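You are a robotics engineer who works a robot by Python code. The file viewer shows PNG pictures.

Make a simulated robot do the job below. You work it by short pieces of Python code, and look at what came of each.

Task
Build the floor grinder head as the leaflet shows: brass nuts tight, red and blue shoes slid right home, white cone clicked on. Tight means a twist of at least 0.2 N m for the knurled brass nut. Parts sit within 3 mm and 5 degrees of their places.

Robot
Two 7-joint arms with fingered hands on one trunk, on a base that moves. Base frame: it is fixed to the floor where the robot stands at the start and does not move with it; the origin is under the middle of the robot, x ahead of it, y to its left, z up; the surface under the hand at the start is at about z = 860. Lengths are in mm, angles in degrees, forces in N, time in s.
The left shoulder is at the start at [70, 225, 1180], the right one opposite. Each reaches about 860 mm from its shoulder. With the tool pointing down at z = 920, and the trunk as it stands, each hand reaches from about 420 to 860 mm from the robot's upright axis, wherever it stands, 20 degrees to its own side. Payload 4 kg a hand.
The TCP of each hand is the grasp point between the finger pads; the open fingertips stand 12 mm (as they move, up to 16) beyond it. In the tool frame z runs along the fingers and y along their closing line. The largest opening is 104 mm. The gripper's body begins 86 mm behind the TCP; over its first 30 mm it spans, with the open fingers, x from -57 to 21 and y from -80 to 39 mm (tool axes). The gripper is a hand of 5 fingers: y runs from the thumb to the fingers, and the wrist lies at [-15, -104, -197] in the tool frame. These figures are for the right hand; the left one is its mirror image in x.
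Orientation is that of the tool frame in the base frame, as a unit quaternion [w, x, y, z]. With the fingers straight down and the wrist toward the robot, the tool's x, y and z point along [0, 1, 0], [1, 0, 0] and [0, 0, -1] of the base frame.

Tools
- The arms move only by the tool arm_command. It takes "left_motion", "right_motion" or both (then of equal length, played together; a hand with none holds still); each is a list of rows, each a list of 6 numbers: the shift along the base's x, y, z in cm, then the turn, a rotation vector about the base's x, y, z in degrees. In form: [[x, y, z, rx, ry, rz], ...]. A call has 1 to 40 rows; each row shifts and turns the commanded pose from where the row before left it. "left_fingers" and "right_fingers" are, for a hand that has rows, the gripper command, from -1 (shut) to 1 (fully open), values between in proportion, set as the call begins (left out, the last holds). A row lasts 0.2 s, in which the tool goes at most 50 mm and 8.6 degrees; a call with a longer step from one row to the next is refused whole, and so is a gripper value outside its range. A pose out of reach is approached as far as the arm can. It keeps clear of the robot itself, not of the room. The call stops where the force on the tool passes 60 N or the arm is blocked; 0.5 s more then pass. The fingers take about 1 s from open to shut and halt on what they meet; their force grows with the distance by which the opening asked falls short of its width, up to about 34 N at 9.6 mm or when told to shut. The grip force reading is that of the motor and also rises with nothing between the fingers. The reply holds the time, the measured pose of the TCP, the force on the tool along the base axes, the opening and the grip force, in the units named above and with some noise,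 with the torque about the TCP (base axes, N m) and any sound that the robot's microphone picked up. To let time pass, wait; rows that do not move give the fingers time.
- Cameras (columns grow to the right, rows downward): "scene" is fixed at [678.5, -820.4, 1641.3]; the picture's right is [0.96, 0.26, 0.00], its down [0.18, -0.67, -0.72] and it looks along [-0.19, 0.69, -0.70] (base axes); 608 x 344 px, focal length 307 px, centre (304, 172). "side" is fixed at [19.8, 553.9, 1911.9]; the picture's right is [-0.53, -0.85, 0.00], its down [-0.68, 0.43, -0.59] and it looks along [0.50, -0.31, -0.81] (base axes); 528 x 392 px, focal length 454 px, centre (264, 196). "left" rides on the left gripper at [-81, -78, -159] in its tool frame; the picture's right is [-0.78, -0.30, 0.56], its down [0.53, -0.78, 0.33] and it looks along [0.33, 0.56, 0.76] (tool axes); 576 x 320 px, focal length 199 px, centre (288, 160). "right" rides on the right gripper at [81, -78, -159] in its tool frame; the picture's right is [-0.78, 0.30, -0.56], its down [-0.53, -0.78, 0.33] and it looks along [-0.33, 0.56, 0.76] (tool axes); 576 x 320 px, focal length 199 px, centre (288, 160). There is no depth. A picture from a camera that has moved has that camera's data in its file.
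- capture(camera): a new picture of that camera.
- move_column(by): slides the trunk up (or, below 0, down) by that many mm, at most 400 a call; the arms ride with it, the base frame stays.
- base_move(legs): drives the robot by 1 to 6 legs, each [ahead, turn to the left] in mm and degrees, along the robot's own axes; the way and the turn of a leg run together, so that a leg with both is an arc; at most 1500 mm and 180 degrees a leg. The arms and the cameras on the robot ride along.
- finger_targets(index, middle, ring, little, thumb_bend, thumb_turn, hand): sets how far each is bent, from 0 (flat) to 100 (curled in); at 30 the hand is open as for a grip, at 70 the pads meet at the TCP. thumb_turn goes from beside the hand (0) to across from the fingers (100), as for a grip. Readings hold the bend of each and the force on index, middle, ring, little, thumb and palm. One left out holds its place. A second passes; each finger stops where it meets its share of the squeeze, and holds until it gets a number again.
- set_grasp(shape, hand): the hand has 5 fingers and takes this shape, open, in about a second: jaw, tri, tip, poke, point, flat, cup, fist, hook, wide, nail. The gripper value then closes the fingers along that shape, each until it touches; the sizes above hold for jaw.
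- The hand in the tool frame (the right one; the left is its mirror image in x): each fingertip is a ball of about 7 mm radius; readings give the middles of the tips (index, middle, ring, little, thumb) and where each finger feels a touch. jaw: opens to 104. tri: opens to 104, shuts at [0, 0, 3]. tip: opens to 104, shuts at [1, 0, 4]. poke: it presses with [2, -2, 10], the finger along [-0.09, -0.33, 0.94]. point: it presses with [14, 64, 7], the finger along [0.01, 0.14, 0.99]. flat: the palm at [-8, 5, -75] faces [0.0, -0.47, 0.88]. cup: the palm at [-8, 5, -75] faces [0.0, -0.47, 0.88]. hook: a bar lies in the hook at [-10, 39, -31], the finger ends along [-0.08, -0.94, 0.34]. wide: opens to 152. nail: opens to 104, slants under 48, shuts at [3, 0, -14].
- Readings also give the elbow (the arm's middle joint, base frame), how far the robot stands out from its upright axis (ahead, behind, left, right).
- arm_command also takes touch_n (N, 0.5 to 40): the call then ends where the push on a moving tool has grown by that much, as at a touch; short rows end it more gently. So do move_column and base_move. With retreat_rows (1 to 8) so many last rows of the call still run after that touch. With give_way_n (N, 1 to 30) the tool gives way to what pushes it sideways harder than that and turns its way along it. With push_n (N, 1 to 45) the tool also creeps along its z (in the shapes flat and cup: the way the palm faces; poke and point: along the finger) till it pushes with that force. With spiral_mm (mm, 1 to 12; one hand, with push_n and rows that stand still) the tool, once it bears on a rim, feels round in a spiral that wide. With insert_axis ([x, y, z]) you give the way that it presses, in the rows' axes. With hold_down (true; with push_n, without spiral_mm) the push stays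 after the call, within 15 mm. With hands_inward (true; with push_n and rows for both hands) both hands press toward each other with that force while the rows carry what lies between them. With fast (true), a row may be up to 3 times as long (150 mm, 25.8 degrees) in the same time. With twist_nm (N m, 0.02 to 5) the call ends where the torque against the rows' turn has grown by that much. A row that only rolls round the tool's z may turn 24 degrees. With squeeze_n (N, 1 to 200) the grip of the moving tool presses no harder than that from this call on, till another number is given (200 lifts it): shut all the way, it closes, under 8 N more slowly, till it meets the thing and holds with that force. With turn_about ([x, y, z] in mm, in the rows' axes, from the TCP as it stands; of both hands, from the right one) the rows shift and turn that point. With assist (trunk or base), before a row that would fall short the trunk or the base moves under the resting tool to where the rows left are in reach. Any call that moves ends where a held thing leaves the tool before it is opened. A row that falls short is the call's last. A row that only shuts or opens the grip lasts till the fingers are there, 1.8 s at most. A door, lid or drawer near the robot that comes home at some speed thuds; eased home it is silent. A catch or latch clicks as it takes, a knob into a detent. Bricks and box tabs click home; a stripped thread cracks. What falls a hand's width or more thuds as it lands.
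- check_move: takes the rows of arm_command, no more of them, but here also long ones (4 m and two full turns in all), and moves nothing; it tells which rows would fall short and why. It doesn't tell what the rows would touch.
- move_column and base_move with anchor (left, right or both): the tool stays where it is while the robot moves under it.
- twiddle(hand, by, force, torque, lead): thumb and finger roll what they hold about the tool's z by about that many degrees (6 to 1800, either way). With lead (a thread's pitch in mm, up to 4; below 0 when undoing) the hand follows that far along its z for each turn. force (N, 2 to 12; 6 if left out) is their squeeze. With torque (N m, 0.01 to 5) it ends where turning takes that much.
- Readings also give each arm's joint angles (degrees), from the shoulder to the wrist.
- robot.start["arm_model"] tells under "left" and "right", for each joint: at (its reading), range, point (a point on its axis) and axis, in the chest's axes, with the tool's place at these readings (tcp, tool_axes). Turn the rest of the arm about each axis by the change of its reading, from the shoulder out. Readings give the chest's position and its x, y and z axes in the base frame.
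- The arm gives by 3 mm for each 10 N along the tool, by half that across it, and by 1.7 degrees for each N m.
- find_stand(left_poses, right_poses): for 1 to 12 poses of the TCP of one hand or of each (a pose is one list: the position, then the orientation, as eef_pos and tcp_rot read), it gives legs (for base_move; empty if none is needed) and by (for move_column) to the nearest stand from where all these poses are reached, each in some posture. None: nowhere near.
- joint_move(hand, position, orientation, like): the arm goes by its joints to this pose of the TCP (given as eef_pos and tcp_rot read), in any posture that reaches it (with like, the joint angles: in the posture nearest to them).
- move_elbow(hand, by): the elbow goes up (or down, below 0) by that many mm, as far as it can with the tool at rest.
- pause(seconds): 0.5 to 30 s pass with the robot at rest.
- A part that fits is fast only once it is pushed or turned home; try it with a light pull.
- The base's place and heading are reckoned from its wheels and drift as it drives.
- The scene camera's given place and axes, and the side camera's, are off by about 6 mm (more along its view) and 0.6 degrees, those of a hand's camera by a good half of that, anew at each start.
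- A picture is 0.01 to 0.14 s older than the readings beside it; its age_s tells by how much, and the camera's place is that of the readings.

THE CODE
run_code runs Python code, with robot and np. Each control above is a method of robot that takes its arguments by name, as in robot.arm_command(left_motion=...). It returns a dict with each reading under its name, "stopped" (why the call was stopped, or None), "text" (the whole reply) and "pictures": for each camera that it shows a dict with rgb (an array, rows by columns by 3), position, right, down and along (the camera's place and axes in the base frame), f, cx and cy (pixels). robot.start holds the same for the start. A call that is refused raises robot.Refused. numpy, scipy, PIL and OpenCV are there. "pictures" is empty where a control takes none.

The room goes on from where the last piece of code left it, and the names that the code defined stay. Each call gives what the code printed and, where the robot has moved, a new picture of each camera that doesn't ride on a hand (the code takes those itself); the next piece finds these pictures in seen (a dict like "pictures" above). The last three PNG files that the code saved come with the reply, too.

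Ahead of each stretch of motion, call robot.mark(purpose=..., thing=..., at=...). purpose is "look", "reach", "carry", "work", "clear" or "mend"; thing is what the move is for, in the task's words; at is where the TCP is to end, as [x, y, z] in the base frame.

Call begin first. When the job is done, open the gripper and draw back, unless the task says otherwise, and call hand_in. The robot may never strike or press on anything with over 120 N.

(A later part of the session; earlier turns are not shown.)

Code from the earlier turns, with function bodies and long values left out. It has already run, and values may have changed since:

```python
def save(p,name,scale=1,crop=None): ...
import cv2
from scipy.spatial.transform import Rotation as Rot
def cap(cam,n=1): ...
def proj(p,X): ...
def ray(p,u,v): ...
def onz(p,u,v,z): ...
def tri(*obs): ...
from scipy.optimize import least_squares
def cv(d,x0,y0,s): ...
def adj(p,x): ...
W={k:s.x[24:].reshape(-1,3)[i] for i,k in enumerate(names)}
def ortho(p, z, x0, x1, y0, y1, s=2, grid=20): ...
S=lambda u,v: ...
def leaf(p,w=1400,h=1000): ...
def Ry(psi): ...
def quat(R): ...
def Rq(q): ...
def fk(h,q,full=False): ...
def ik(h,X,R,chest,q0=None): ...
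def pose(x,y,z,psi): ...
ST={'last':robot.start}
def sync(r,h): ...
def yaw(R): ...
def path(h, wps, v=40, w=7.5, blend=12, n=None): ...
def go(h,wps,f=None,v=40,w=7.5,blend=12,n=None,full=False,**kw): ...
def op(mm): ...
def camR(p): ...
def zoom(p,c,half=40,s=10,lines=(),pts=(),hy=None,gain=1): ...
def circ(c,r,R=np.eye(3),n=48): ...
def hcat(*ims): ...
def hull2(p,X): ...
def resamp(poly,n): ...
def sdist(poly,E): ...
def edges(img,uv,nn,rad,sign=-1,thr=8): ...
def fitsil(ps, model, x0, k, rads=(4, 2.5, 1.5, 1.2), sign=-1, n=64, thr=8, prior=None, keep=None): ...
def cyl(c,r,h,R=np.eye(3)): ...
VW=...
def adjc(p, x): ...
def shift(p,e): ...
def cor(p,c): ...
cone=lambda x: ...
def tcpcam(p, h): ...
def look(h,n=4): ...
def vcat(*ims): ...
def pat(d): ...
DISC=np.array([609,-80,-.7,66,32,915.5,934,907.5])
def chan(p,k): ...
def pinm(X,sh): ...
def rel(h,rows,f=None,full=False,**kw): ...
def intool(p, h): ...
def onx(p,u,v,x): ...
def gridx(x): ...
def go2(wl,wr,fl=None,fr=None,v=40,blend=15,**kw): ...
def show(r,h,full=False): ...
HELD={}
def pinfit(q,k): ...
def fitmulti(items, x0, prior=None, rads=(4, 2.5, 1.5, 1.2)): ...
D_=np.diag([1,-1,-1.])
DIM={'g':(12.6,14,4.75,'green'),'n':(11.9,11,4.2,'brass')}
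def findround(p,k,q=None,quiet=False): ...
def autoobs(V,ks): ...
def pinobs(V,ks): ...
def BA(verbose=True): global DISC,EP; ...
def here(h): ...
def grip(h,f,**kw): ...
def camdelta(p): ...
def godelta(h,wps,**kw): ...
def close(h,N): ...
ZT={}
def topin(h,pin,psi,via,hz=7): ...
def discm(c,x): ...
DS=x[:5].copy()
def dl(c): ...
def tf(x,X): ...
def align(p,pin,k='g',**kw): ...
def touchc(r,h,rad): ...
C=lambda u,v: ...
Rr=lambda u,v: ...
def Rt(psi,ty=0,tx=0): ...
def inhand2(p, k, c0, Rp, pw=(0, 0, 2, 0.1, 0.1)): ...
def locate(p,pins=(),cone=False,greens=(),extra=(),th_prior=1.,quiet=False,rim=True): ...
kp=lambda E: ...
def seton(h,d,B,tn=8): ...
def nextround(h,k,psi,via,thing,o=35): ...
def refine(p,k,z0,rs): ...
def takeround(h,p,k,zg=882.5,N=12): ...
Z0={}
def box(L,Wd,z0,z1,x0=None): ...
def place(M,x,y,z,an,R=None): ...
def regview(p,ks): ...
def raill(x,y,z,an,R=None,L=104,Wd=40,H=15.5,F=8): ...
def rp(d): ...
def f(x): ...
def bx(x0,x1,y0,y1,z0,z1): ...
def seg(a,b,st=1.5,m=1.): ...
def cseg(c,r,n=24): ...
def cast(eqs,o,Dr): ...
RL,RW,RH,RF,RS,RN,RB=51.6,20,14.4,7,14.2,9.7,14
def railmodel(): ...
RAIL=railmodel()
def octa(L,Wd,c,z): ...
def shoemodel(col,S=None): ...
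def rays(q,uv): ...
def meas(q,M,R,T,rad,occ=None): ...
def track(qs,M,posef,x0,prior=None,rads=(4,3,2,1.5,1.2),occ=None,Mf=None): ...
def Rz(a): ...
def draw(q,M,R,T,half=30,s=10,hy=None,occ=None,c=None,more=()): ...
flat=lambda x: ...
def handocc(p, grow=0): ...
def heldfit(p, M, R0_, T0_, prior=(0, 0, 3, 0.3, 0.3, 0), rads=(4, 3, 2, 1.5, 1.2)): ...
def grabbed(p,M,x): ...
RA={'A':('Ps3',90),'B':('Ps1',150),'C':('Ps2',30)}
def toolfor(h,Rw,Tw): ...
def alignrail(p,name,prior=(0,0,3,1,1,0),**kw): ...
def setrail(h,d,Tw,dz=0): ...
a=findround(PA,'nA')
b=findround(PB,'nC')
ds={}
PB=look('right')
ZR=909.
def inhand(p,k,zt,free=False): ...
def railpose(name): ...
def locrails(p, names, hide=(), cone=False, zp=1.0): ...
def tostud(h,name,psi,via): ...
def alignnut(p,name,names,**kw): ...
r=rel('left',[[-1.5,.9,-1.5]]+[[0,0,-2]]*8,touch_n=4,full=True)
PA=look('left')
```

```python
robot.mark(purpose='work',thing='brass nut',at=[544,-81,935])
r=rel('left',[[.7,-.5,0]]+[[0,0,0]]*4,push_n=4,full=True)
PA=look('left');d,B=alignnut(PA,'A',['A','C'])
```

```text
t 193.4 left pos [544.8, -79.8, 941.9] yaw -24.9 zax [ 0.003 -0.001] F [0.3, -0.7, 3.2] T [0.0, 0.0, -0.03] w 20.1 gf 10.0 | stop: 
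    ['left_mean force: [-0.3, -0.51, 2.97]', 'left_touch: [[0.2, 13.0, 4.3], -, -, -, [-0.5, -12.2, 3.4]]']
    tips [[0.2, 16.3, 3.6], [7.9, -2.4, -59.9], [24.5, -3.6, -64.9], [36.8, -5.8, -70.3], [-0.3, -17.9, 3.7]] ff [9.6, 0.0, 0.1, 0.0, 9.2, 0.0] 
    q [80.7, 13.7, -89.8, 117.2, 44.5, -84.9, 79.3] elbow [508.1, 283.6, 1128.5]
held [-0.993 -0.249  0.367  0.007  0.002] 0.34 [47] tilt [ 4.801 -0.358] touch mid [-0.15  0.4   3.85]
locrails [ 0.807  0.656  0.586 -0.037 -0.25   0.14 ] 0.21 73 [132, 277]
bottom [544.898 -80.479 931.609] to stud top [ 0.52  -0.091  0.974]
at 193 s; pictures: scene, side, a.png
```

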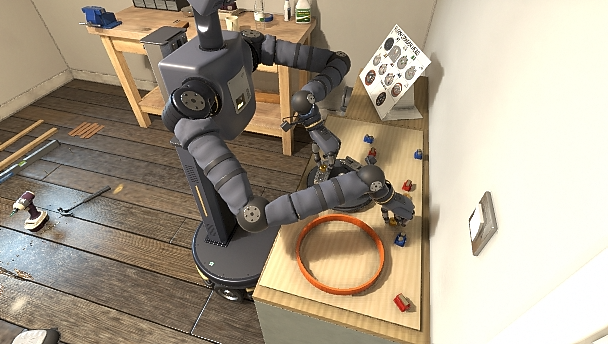

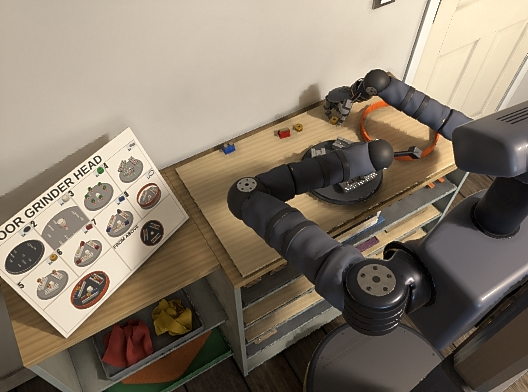

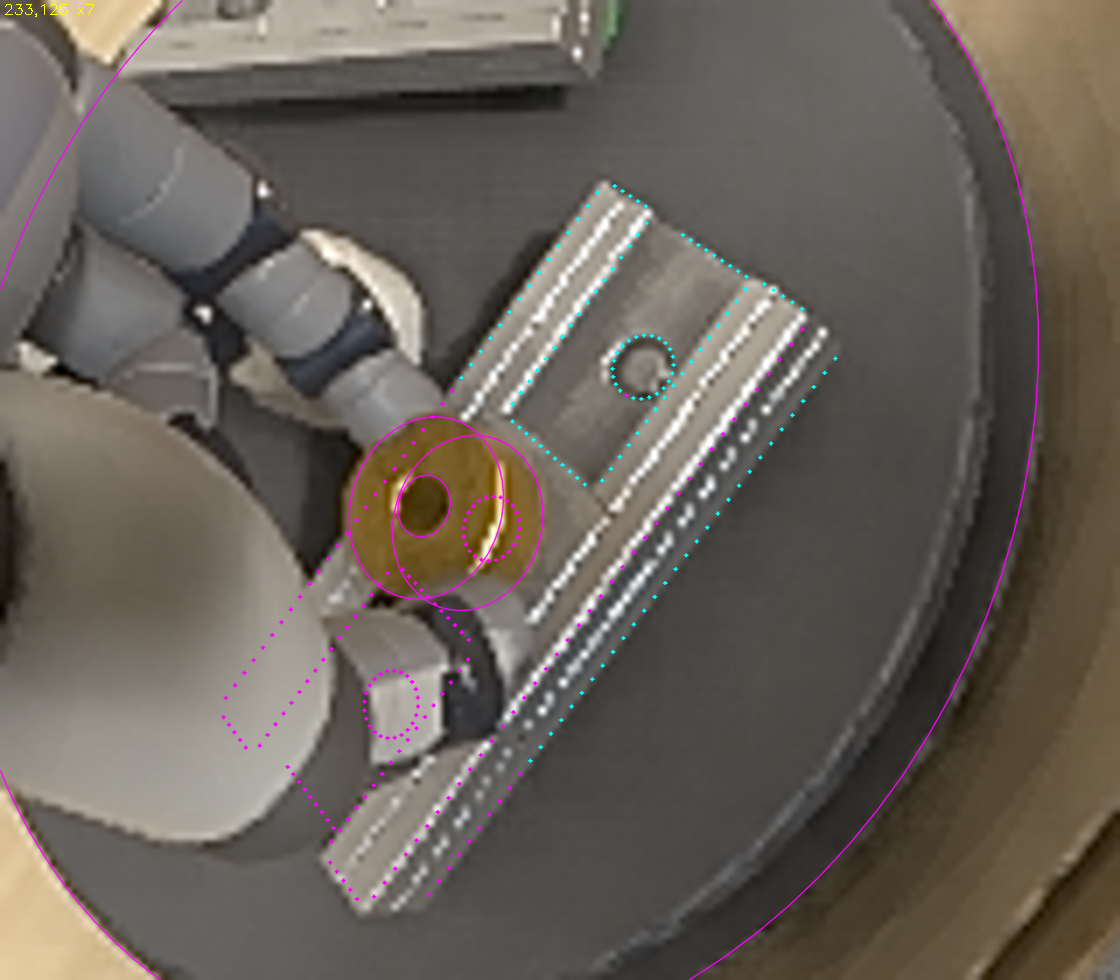

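```python
def nutstate(h,name,names):
    p=look(h);y,q,RP,occ=locrails(p,names,hide=[cyl([*W[RA[name][0]][:2],942],12.5,19)]);S=tf(y,np.r_[W[RA[name][0]][:2],ZR+RH])
    th=proj(intool(p,h),p['r'][h+'_fingertips'][4])[0];kp=lambda E:np.linalg.norm(E-th,axis=1)>13;best=None
    for g0 in(0,4,8):
        x,e,n=fitmulti([(q,lambda x:cyl(S+[x[1],x[2],x[0]+11],12.4,11),'brass',-1,64,kp)],[g0,0,0],prior=[0,10,10],rads=(4,2.5,1.5,1.2))
        if best is None or n[0]/(e+.2)>best[2][0]/(best[1]+.2): best=(x,e,n)
    x=best[0];T,R=tcpcam(p,h);print('gap under nut',round(x[0],2),best[1:],'nut top in tool',R.T@(S+[0,0,x[0]+11]-T))
    save(zoom(q,S+[0,0,10],40,10,lines=[circ(S+[0,0,x[0]],12.4),circ(S+[0,0,x[0]+11],12.4),circ(S+[0,0,x[0]+11],4.2)],gain=1.3),'b.png');return x[0]
print('before');nutstate('left','A',['A','C'])
r=robot.twiddle(hand='left',by=360,lead=1.5,torque=.12);ST['last']=r;sync(r,'left');show(r,'left',True)
nutstate('left','A',['A','C'])
```

```text
before
locrails [ 0.754  0.679  0.67  -0.062 -0.213  0.094] 0.21 76 [126, 276]
gap under nut 7.11 (0.3, [47]) nut top in tool [-0.8    0.266  1.047]
t 217.8 left pos [546.9, -78.8, 940.2] yaw -24.9 zax [ 0.003 -0.001] F [-0.9, 0.1, -0.2] T [-0.01, -0.01, -0.02] w 29.3 gf 0.2 | stop: 
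    ['fingers rolled: 360.0', 'strokes: 12']
    tips [[0.0, 21.0, 3.8], [8.5, -1.2, -51.8], [24.5, -5.0, -59.4], [35.6, -6.3, -66.8], [-0.3, -22.4, 3.3]] ff [0.1, 0.0, 0.0, 0.1, 0.0, 0.0] 
    q [80.5, 13.7, -90.0, 117.0, 44.3, -84.8, 79.4] elbow [508.8, 284.0, 1129.9]
locrails [ 0.231 -0.088  0.243 -0.004 -0.299  0.09 ] 0.19 73 [131, 273]
gap under nut 5.6 (0.35, [53]) nut top in tool [-1.424 -0.188  0.071]
at 218 s; pictures: scene, side, b.png
```

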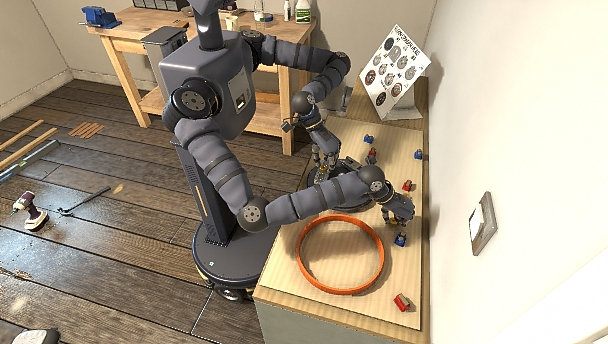

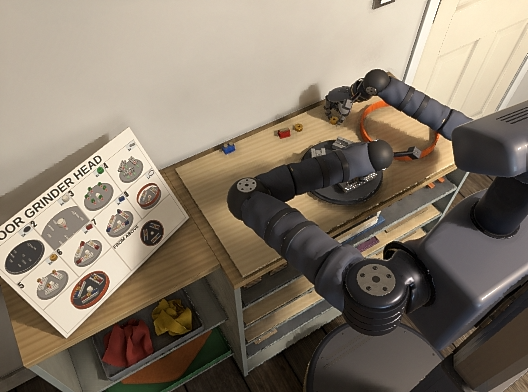

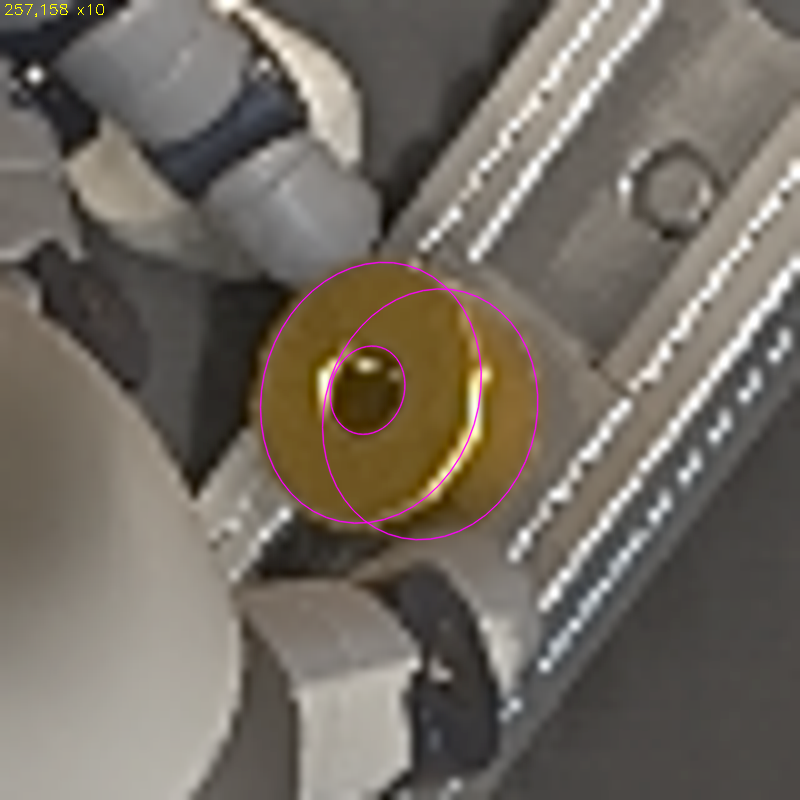

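```python
import time
t0=time.time()
r=robot.twiddle(hand='left',by=900,lead=1.4,torque=.12);ST['last']=r;sync(r,'left');show(r,'left',True)
print(time.time()-t0)
nutstate('left','A',['A','C'])
```

```text
t 271.7 left pos [545.8, -79.8, 937.5] yaw -24.9 zax [ 0.003 -0.001] F [0.0, 0.7, -0.1] T [-0.04, 0.0, 0.03] w 26.5 gf 0.0 | stop: 
    ['left_mean force: [-0.2, 0.17, 0.08]', 'fingers rolled: 899.0', 'strokes: 26']
    tips [[0.0, 21.0, 3.8], [8.0, -1.9, -51.4], [24.9, -5.5, -58.8], [37.4, -6.6, -65.0], [-0.4, -22.7, 2.9]] ff [0.0, 0.0, 0.1, 0.1, 0.0, 0.0] 
    q [80.1, 13.7, -90.3, 117.0, 43.8, -84.6, 79.4] elbow [506.8, 281.8, 1125.9]
159.40197944641113
locrails [-0.522  0.04  -0.07   0.13  -0.706  0.181] 0.2 73 [130, 276]
gap under nut 2.71 (0.32, [47]) nut top in tool [-2.448 -0.699  0.587]
at 273 s; pictures: scene, side, b.png
```

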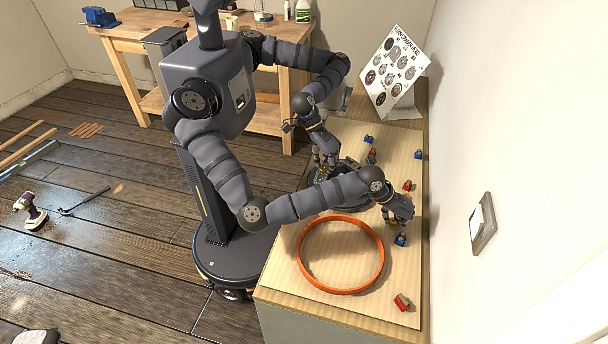

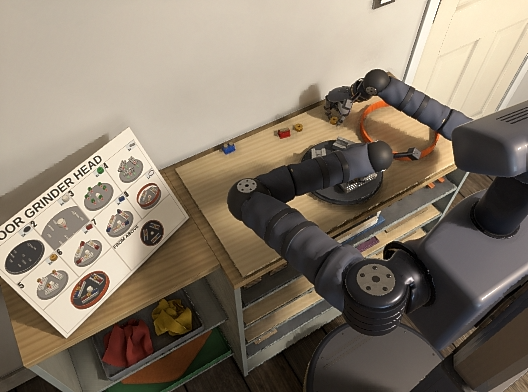

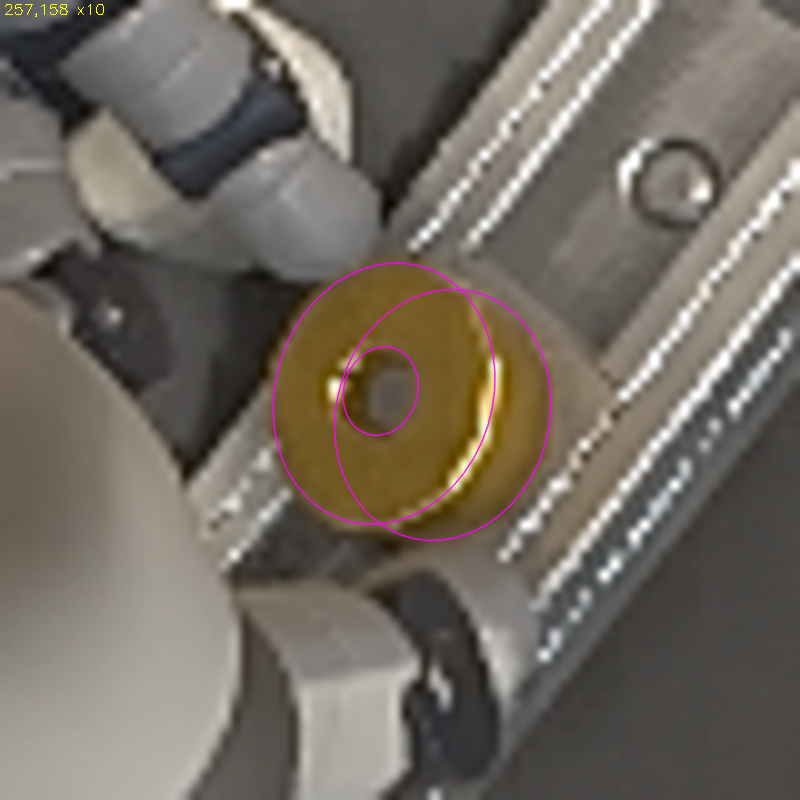

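```python
r=rel('left',[[-1.2,-1.4,0]])
r=robot.twiddle(hand='left',by=1000,lead=1.15,torque=.12);ST['last']=r;sync(r,'left');show(r,'left',True)
nutstate('left','A',['A','C'])
```

```text
t 275.9 left pos [544.1, -81.5, 937.9] yaw -24.9 zax [ 0.003 -0.001] F [-0.1, 0.1, 0.2] T [0.01, 0.0, 0.03] w 27.2 gf 0.3 | stop: 
t 337.1 left pos [544.3, -81.2, 937.2] yaw -24.9 zax [ 0.003 -0.001] F [-0.7, 0.8, 0.9] T [0.04, 0.0, -0.02] w 23.7 gf 0.1 | stop: 
    ['left_mean force: [0.56, 0.27, 0.61]', 'fingers rolled: 894.0', 'strokes: 30']
    tips [[-9.1, 20.8, 4.2], [7.3, -4.3, -48.9], [25.2, -7.4, -57.0], [36.3, -7.6, -63.5], [10.1, -19.7, 2.9]] ff [0.1, 0.1, 0.1, 0.1, 0.1, 0.1] 
    q [80.1, 13.3, -90.2, 116.9, 43.8, -84.9, 79.6] elbow [503.7, 282.7, 1125.1]
locrails [-1.393 -2.279 -0.819  0.171 -0.835  0.386] 0.22 79 [129, 274]
gap under nut 2.17 (0.33, [52]) nut top in tool [-2.07  -0.405  1.799]
at 337 s; pictures: scene, side, b.png
```

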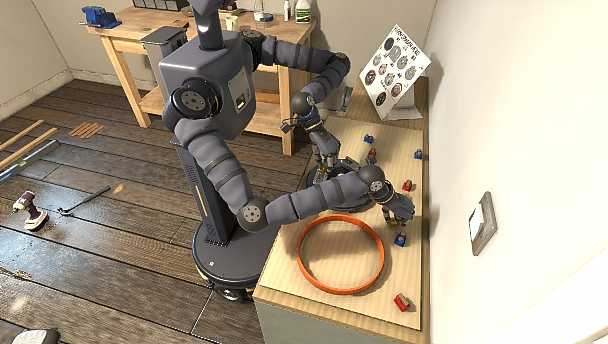

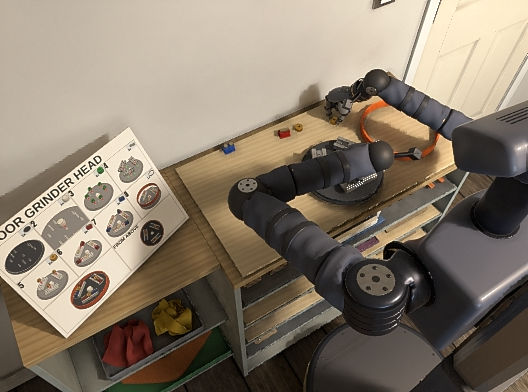

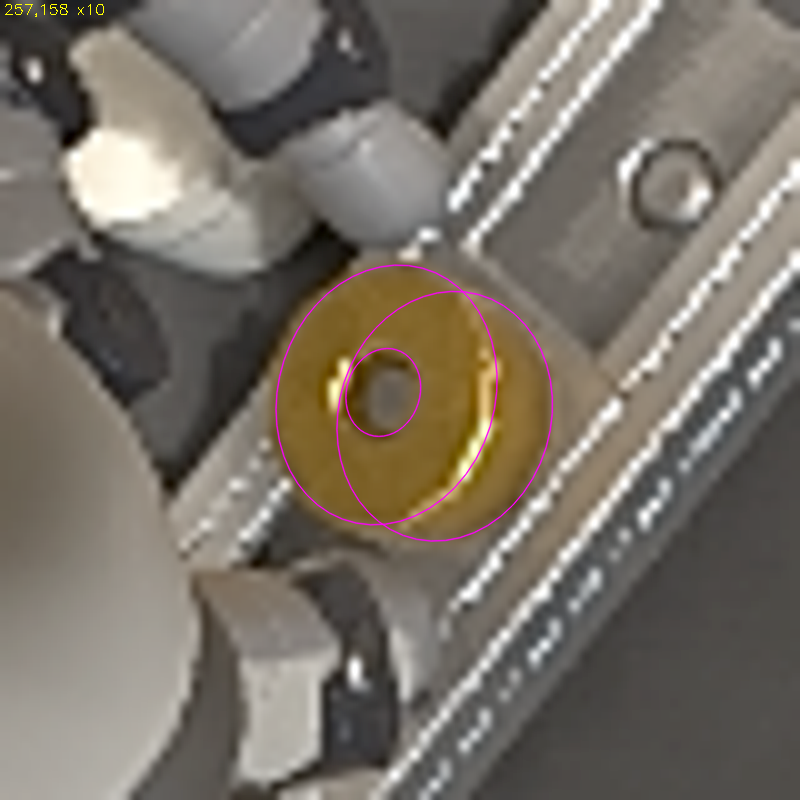

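```python
def rimfit(q,x0=None):
    return fitmulti([(q,lambda x:discm(x,DS),'wood',1,160,None)],DISC[:2],rads=(3,2,1.5,1.2))
for c,i in(('scene',0),('side',1)):
    p=cap(c,8);q=dict(VW[i]['q']);q['rgb']=p['rgb'];print(c,rimfit(VW[i]['q']),rimfit(q));globals()['n'+c]=q
pr=look('right');print(rimfit(cor(PB,'right')),rimfit(dict(cor(PB,'right'),rgb=pr['rgb'])))
print(cv2.phaseCorrelate(chan(PB,'grey')[200:320,0:200],chan(pr,'grey')[200:320,0:200]))
save(hcat(zoom(PB,(120,260),120,3,hy=60),zoom(pr,(120,260),120,3,hy=60)),'a.png')
save(zoom(nscene,[560,-80,925],30,16,gain=1.3),'b.png')
pl=look('left');save(zoom(pl,(300,198),30,16,gain=1.4),'c.png')
```

```text
scene (array([610.91 , -81.558]), 0.11, [154]) (array([609.759, -82.404]), 0.2, [86])
side (array([611.05 , -81.234]), 0.12, [159]) (array([609.871, -82.976]), 0.16, [114])
Traceback (most recent call last):
  File "code94", line 6, in <module>
    pr=look('right');print(rimfit(cor(PB,'right')),rimfit(dict(cor(PB,'right'),rgb=pr['rgb'])))
                           ~~~~~~^^^^^^^^^^^^^^^^^
  File "code94", line 3, in rimfit
    return fitmulti([(q,lambda x:discm(x,DS),'wood',1,160,None)],DISC[:2],rads=(3,2,1.5,1.2))
  File "code35", line 13, in fitmulti
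    s=least_squares(f,x,loss='soft_l1',f_scale=.25);x=s.x
  File "code35", line 12, in f
    return np.concatenate(r)
           ~~~~~~~~~~~~~~^^^
ValueError: need at least one array to concatenate
at 337 s; pictures: none, as the robot has not moved
```

```python
save(zoom(nscene,[560,-80,925],30,16,gain=1.3),'b.png')
pl=look('left');save(zoom(pl,(300,198),30,16,gain=1.4),'c.png')
save(pr,'a.png',2)
```

```text
at 337 s; pictures: b.png, c.png, a.png
```

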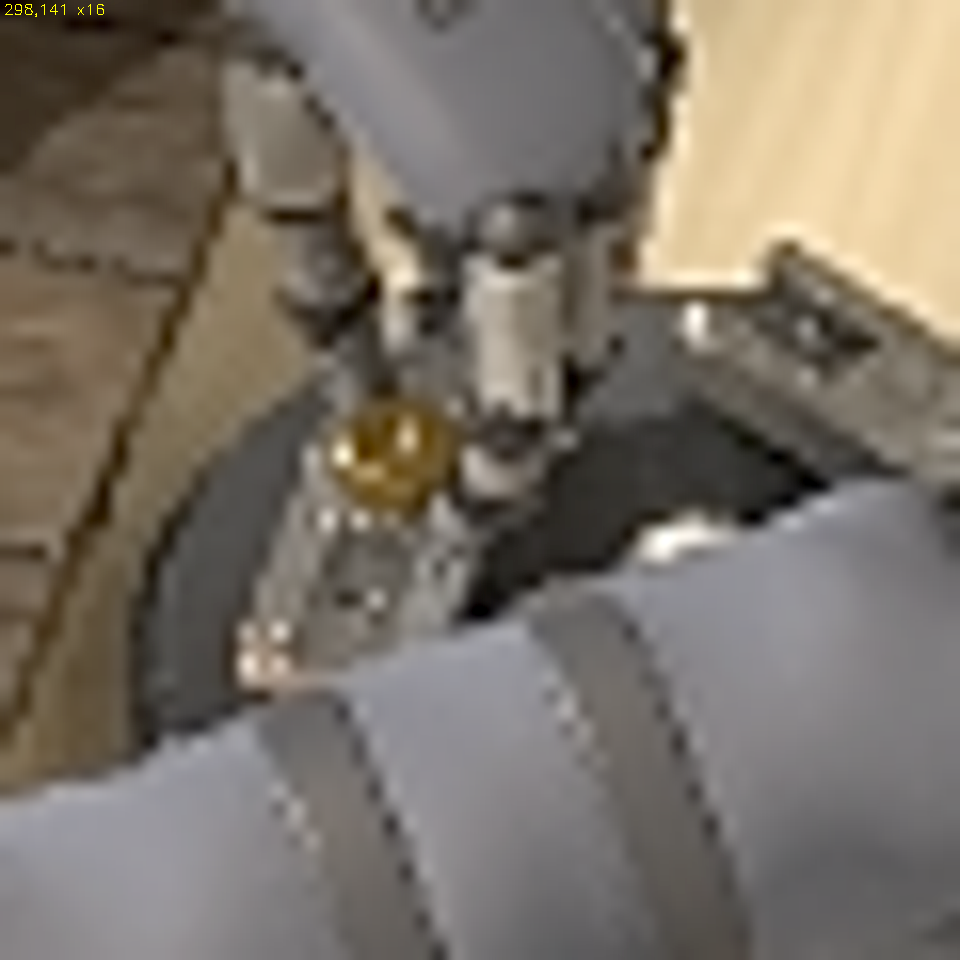

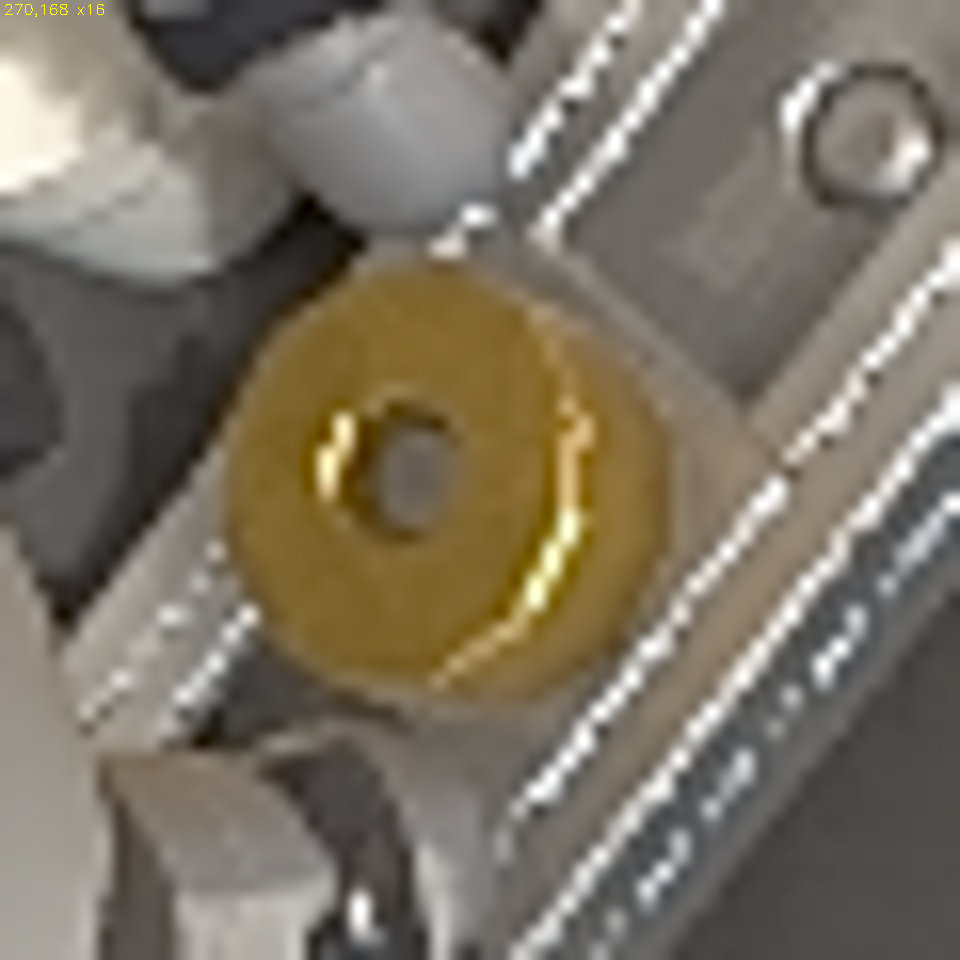

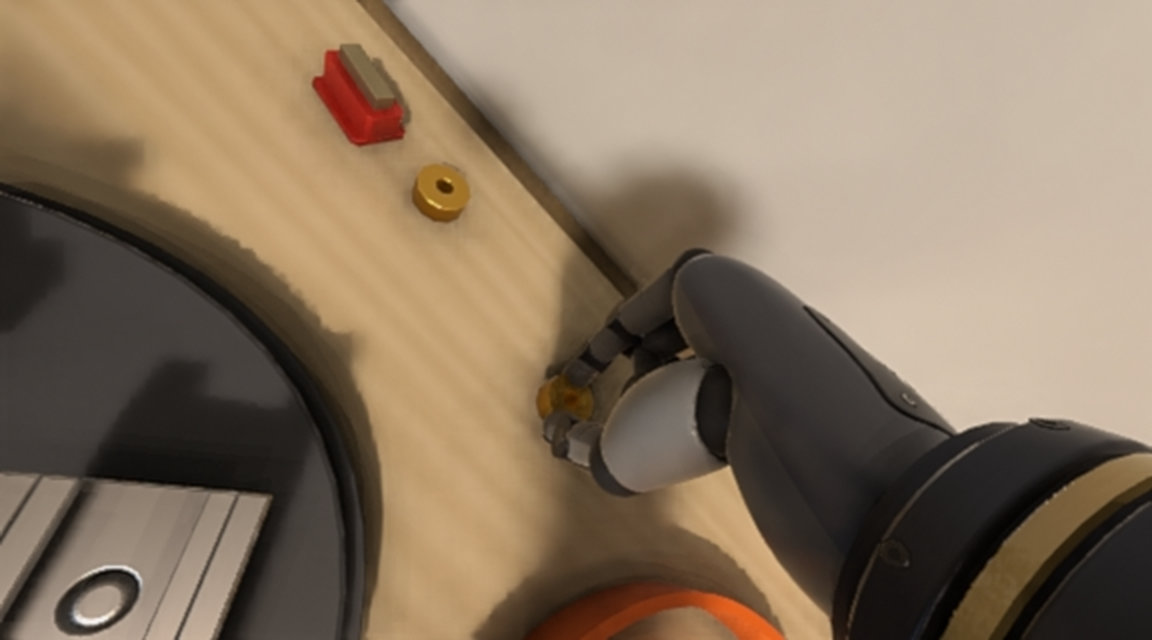

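```python
DISC0=DISC.copy()
def setdisc(y):
    # take over a measured shift and turn of the disc
    global DISC
    DISC=DISC.copy();DISC[0]+=y[0];DISC[1]+=y[1];DISC[2]+=y[2]
    for k,v in pat(DISC).items(): W['P'+k]=np.r_[v,DISC[5+'psc'.index(k[0])]]
setdisc([-1.1,-1.4,.2])
r=rel('left',[[-.5,-.9,-1.5],[-.4,-.6,-1.5]],f=op(32),touch_n=3,full=True)
nutstate('left','A',['A','C'])
```

```text
t 338.0 left pos [542.8, -82.0, 935.0] yaw -24.9 zax [ 0.003 -0.001] F [0.5, -0.2, 2.2] T [0.05, 0.03, -0.02] w 31.8 gf 0.1 | stop: 
    ['left_touch: [[-0.4, 21.7, 10.0], -, -, -, [0.9, -23.1, 10.2]]']
    tips [[-0.6, 22.9, 3.8], [9.3, -3.8, -47.6], [25.2, -7.3, -55.4], [36.2, -7.8, -61.7], [-0.4, -24.0, 2.9]] ff [0.7, 0.0, 0.0, 0.1, 1.6, 0.0] 
    q [79.7, 13.0, -90.5, 116.8, 43.3, -84.9, 79.8] elbow [507.8, 282.4, 1124.3]
locrails [-1.741  0.617 -0.572  0.071 -0.841  0.192] 0.2 76 [121, 276]
gap under nut 2.59 (0.35, [51]) nut top in tool [-0.364 -0.289 -1.402]
at 338 s; pictures: scene, side, b.png
```

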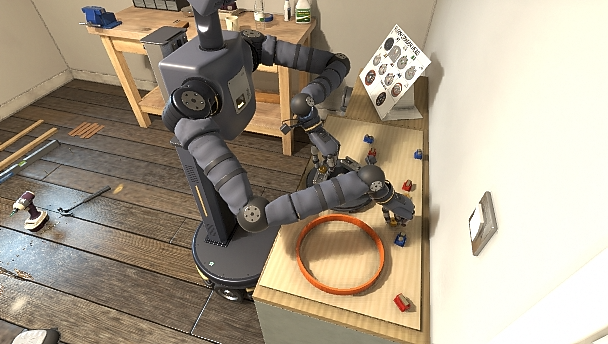

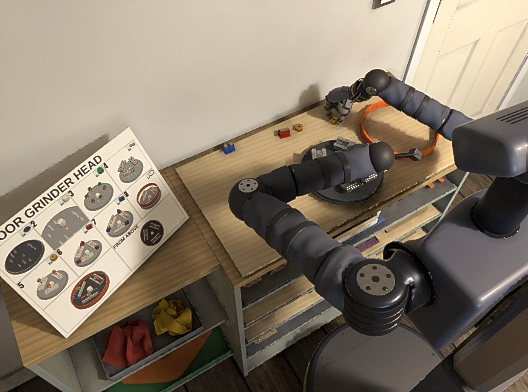

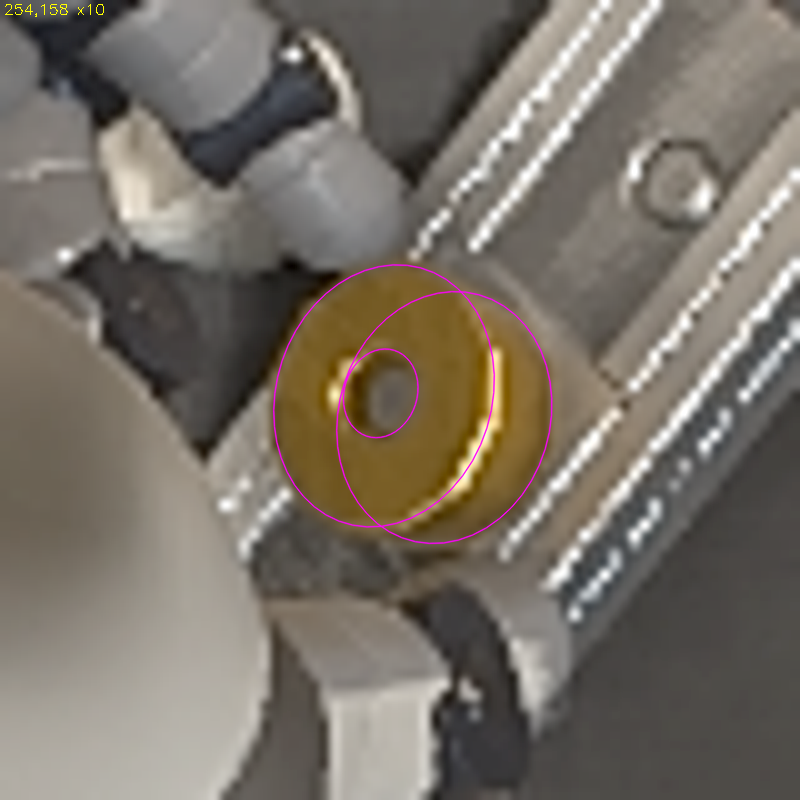

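```python
r=rel('left',[[0,0,1.2]])
r=close('left',30)
r=rel('left',[[0,0,0]]*2,full=True);Tz0=r['left_torque'][2]
r=rel('left',[[0,0,0,0,0,-4]]*12,twist_nm=.28,full=True)
p=look('left');save(zoom(p,(300,198),60,8),'a.png')
```

```text
t 338.4 left pos [542.5, -82.1, 935.2] yaw -24.9 zax [ 0.001 -0.002] F [-0.5, 0.0, 1.4] T [-0.01, 0.03, -0.02] w 32.1 gf 0.0 | stop: 
t 339.1 left pos [542.4, -82.0, 935.1] yaw -24.9 zax [ 0.003 -0.001] F [-0.8, 0.1, 3.1] T [-0.01, 0.0, 0.01] w 25.4 gf 30.0 | stop: 
    ['left_mean force: [-0.66, 0.21, 2.07]', 'left_touch: [[-1.9, 21.5, 11.1], -, -, -, [5.1, -23.5, 11.7]]']
    tips [[0.5, 21.2, 3.7], [9.4, -3.4, -48.2], [25.2, -7.3, -55.4], [36.2, -7.8, -61.7], [-0.6, -23.0, 3.4]] ff [6.1, 0.1, 0.0, 0.0, 6.1, 0.1] 
    q [79.8, 13.0, -90.3, 116.8, 43.4, -84.9, 79.8] elbow [507.8, 282.4, 1124.3]
t 339.9 left pos [542.3, -81.5, 934.9] yaw -24.5 zax [ 0.004 -0.002] F [-0.2, 1.2, 2.2] T [-0.02, -0.06, 0.24] w 21.1 gf 30.0 | stop: 
    ['left_mean force: [-1.14, 0.87, 2.57]', 'left_touch: [[-1.8, 22.3, 11.6], -, -, -, [4.0, -23.7, 10.5]]']
    tips [[-0.9, 20.1, 4.5], [9.3, -4.6, -55.0], [24.7, -6.7, -62.8], [36.7, -7.2, -67.5], [-2.3, -20.9, 2.7]] ff [24.8, 0.0, 0.0, 0.1, 25.7, 0.0] 
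    q [79.8, 13.0, -90.4, 116.9, 43.2, -85.2, 80.2] elbow [507.8, 282.4, 1124.3]
t 341.3 left pos [544.4, -78.0, 935.5] yaw -35.4 zax [0.004 0.005] F [0.9, 1.9, 1.0] T [0.03, -0.02, 0.38] w 21.4 gf 29.6 | stop: stopped in row 4 (left hand): the torque grew by the amount asked; the commanded pose is now the measured one
    ['left_touch: [[-2.0, 22.4, 11.7], -, -, -, [-5.1, -24.3, 11.6]]']
    tips [[1.2, 19.8, 3.7], [8.7, -1.1, -58.8], [24.0, -3.1, -65.9], [37.2, -5.2, -69.9], [-9.7, -21.2, 3.3]] ff [27.0, 0.1, 0.0, 0.0, 25.8, 0.0] 
    q [80.2, 16.6, -90.1, 117.1, 46.1, -76.8, 68.3] elbow [504.7, 302.0, 1126.4]
at 341 s; pictures: scene, side, a.png
```

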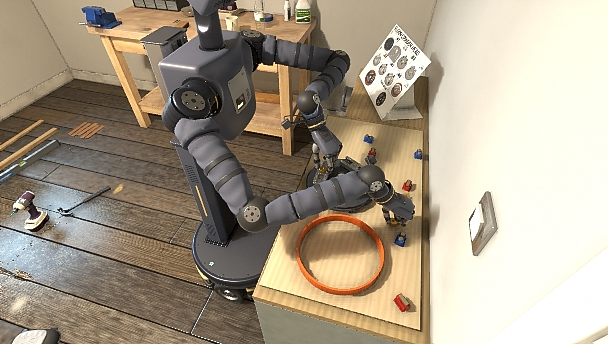

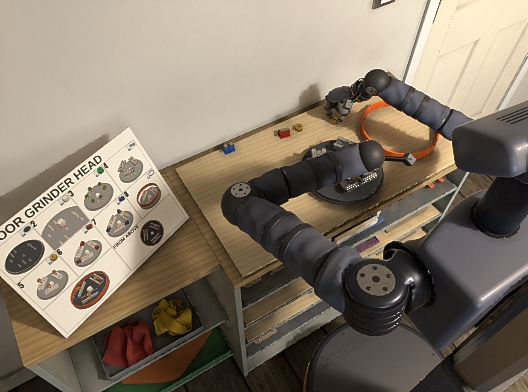

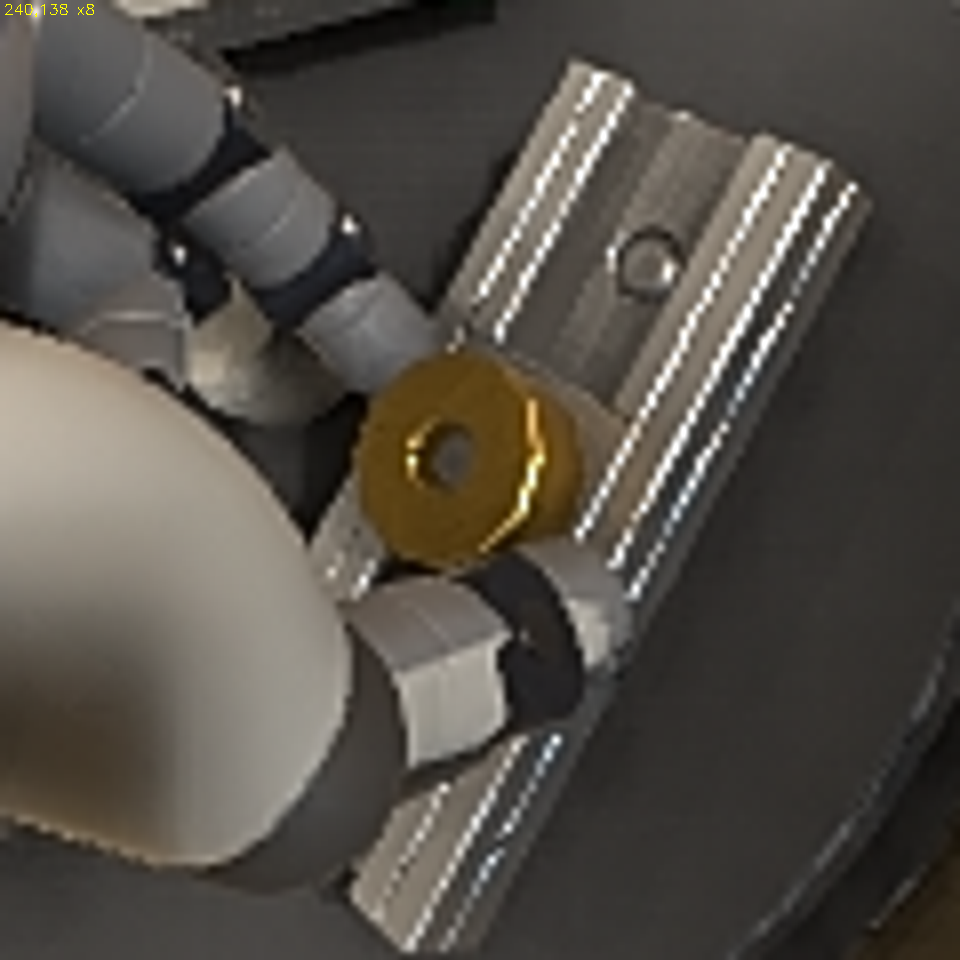

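```python
import inspect
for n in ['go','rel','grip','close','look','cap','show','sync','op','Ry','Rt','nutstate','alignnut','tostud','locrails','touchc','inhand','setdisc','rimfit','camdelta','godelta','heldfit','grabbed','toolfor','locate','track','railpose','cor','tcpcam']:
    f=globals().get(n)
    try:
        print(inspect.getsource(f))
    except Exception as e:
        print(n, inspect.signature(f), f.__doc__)
```

```text
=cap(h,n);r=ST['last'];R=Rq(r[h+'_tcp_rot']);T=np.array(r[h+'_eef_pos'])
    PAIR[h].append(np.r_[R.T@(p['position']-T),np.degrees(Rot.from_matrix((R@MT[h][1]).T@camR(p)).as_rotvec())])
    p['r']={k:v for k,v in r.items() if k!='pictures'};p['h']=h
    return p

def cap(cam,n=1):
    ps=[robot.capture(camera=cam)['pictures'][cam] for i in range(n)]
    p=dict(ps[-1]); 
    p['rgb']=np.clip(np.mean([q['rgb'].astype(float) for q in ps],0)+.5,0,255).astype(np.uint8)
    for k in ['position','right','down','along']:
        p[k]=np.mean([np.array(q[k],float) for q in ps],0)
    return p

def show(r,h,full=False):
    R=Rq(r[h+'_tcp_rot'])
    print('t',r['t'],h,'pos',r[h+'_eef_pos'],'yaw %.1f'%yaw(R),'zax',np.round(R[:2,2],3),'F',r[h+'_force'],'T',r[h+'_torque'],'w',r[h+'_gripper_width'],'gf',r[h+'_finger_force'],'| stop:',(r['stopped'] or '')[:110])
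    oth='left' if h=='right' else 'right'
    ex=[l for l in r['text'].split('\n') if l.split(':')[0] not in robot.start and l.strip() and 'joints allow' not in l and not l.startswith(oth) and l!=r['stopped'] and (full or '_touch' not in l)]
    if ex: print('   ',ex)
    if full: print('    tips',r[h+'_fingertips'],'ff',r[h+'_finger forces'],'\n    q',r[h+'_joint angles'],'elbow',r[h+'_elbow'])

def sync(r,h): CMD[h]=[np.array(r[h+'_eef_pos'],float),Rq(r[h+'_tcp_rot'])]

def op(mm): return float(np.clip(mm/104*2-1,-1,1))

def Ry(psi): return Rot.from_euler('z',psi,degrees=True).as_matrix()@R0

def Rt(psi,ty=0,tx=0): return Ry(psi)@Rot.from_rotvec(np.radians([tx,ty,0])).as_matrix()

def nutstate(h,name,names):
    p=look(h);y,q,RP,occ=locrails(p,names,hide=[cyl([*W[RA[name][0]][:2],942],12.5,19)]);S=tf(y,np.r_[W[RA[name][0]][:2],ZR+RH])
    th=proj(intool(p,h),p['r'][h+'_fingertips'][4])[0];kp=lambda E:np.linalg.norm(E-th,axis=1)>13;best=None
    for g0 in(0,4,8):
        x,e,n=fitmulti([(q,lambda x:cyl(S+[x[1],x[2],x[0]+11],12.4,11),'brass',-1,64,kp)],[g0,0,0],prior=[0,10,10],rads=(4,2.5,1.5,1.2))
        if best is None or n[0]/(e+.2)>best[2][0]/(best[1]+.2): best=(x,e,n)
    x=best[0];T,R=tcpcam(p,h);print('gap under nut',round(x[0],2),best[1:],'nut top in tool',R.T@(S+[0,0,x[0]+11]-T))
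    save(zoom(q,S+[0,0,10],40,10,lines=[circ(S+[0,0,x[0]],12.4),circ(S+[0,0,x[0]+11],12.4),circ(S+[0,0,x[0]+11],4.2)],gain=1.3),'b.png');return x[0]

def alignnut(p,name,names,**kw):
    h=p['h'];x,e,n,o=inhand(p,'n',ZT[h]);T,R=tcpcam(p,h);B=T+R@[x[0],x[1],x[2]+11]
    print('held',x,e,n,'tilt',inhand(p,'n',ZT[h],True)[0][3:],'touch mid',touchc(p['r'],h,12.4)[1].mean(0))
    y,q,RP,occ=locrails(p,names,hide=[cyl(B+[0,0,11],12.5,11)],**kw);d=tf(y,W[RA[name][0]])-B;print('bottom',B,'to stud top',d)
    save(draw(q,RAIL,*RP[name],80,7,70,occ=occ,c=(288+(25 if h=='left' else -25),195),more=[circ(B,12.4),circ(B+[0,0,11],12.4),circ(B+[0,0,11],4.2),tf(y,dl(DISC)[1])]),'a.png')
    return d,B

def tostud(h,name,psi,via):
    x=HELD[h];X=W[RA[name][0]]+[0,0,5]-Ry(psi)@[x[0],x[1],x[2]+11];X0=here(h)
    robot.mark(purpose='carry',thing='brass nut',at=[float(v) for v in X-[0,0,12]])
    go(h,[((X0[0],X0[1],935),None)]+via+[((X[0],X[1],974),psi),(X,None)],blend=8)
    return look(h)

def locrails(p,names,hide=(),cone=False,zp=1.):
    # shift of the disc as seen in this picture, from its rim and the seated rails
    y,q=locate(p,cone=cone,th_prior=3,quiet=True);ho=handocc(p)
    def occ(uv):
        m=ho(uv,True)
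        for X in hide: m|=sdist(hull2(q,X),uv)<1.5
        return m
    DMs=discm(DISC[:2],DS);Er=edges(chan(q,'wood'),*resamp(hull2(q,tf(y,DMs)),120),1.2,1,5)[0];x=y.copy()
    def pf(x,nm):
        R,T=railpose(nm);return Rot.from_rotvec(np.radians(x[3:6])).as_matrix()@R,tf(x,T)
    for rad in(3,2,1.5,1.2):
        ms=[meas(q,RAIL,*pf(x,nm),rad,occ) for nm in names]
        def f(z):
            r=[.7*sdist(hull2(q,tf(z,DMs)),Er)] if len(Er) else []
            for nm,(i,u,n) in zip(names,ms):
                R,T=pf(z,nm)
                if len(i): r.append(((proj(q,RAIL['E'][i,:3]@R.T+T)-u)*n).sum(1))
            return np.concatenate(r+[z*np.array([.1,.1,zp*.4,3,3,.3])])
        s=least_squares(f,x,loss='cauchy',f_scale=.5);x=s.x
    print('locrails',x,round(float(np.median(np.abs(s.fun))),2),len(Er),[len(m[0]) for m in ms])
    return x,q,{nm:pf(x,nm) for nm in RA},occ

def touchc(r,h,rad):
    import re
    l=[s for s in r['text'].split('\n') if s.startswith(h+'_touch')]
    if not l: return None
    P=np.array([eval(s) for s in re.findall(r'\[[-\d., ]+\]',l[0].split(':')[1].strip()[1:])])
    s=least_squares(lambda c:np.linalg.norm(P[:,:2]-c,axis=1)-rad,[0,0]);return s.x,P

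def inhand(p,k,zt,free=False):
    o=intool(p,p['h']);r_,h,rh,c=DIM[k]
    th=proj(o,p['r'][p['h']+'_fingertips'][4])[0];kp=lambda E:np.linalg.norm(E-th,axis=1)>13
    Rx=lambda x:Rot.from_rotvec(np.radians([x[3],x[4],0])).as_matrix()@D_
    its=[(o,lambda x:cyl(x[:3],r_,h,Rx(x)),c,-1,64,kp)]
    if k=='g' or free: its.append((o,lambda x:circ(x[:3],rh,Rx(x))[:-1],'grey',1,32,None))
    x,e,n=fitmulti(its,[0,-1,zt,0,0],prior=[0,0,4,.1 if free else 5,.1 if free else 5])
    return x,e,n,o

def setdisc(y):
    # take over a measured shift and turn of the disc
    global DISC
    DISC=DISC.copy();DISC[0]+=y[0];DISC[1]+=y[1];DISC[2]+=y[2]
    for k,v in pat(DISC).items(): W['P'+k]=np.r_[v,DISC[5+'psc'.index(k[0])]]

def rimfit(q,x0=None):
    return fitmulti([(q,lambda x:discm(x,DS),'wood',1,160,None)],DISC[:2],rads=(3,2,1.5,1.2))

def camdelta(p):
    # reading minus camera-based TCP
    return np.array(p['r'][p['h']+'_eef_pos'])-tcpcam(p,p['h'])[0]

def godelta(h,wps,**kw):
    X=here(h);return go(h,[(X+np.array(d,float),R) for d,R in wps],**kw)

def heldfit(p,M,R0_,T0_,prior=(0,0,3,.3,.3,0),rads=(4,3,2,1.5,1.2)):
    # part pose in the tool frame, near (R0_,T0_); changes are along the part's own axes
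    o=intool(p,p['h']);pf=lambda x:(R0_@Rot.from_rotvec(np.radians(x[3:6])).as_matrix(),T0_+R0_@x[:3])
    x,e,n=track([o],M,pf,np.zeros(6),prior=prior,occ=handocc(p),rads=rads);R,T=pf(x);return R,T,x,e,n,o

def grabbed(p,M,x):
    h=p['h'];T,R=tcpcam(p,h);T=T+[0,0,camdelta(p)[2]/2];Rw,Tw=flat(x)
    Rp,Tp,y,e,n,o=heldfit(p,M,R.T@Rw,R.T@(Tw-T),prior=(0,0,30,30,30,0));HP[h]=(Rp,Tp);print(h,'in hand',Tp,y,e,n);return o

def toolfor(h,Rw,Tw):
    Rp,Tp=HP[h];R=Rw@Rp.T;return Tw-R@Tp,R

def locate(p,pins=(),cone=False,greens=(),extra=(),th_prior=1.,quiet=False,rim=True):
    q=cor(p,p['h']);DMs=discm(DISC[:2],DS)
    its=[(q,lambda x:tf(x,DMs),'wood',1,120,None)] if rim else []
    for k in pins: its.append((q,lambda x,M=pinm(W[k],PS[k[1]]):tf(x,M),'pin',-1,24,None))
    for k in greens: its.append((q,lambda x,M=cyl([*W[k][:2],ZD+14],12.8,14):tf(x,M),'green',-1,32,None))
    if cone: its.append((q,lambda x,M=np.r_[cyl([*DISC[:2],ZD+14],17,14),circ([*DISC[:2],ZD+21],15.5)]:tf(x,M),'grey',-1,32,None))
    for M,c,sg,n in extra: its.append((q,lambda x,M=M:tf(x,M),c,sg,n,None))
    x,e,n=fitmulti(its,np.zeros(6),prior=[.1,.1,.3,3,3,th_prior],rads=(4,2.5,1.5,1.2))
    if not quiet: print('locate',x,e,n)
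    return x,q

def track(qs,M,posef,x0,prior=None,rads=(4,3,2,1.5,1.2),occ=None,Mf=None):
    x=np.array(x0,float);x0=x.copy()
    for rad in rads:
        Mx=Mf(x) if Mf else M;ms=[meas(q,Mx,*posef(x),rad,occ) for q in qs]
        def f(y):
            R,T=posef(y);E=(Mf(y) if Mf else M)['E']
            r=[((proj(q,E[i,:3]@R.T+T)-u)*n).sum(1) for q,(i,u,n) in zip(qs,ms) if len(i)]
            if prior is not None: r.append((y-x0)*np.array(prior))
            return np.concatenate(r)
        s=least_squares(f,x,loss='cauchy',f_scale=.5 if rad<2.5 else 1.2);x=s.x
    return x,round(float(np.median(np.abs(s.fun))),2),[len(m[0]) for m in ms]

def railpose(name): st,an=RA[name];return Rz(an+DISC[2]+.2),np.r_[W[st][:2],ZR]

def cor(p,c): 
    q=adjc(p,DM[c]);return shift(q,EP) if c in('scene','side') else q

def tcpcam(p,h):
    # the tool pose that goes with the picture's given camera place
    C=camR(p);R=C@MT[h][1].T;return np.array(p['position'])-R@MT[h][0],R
at 341 s; pictures: none, as the robot has not moved
```

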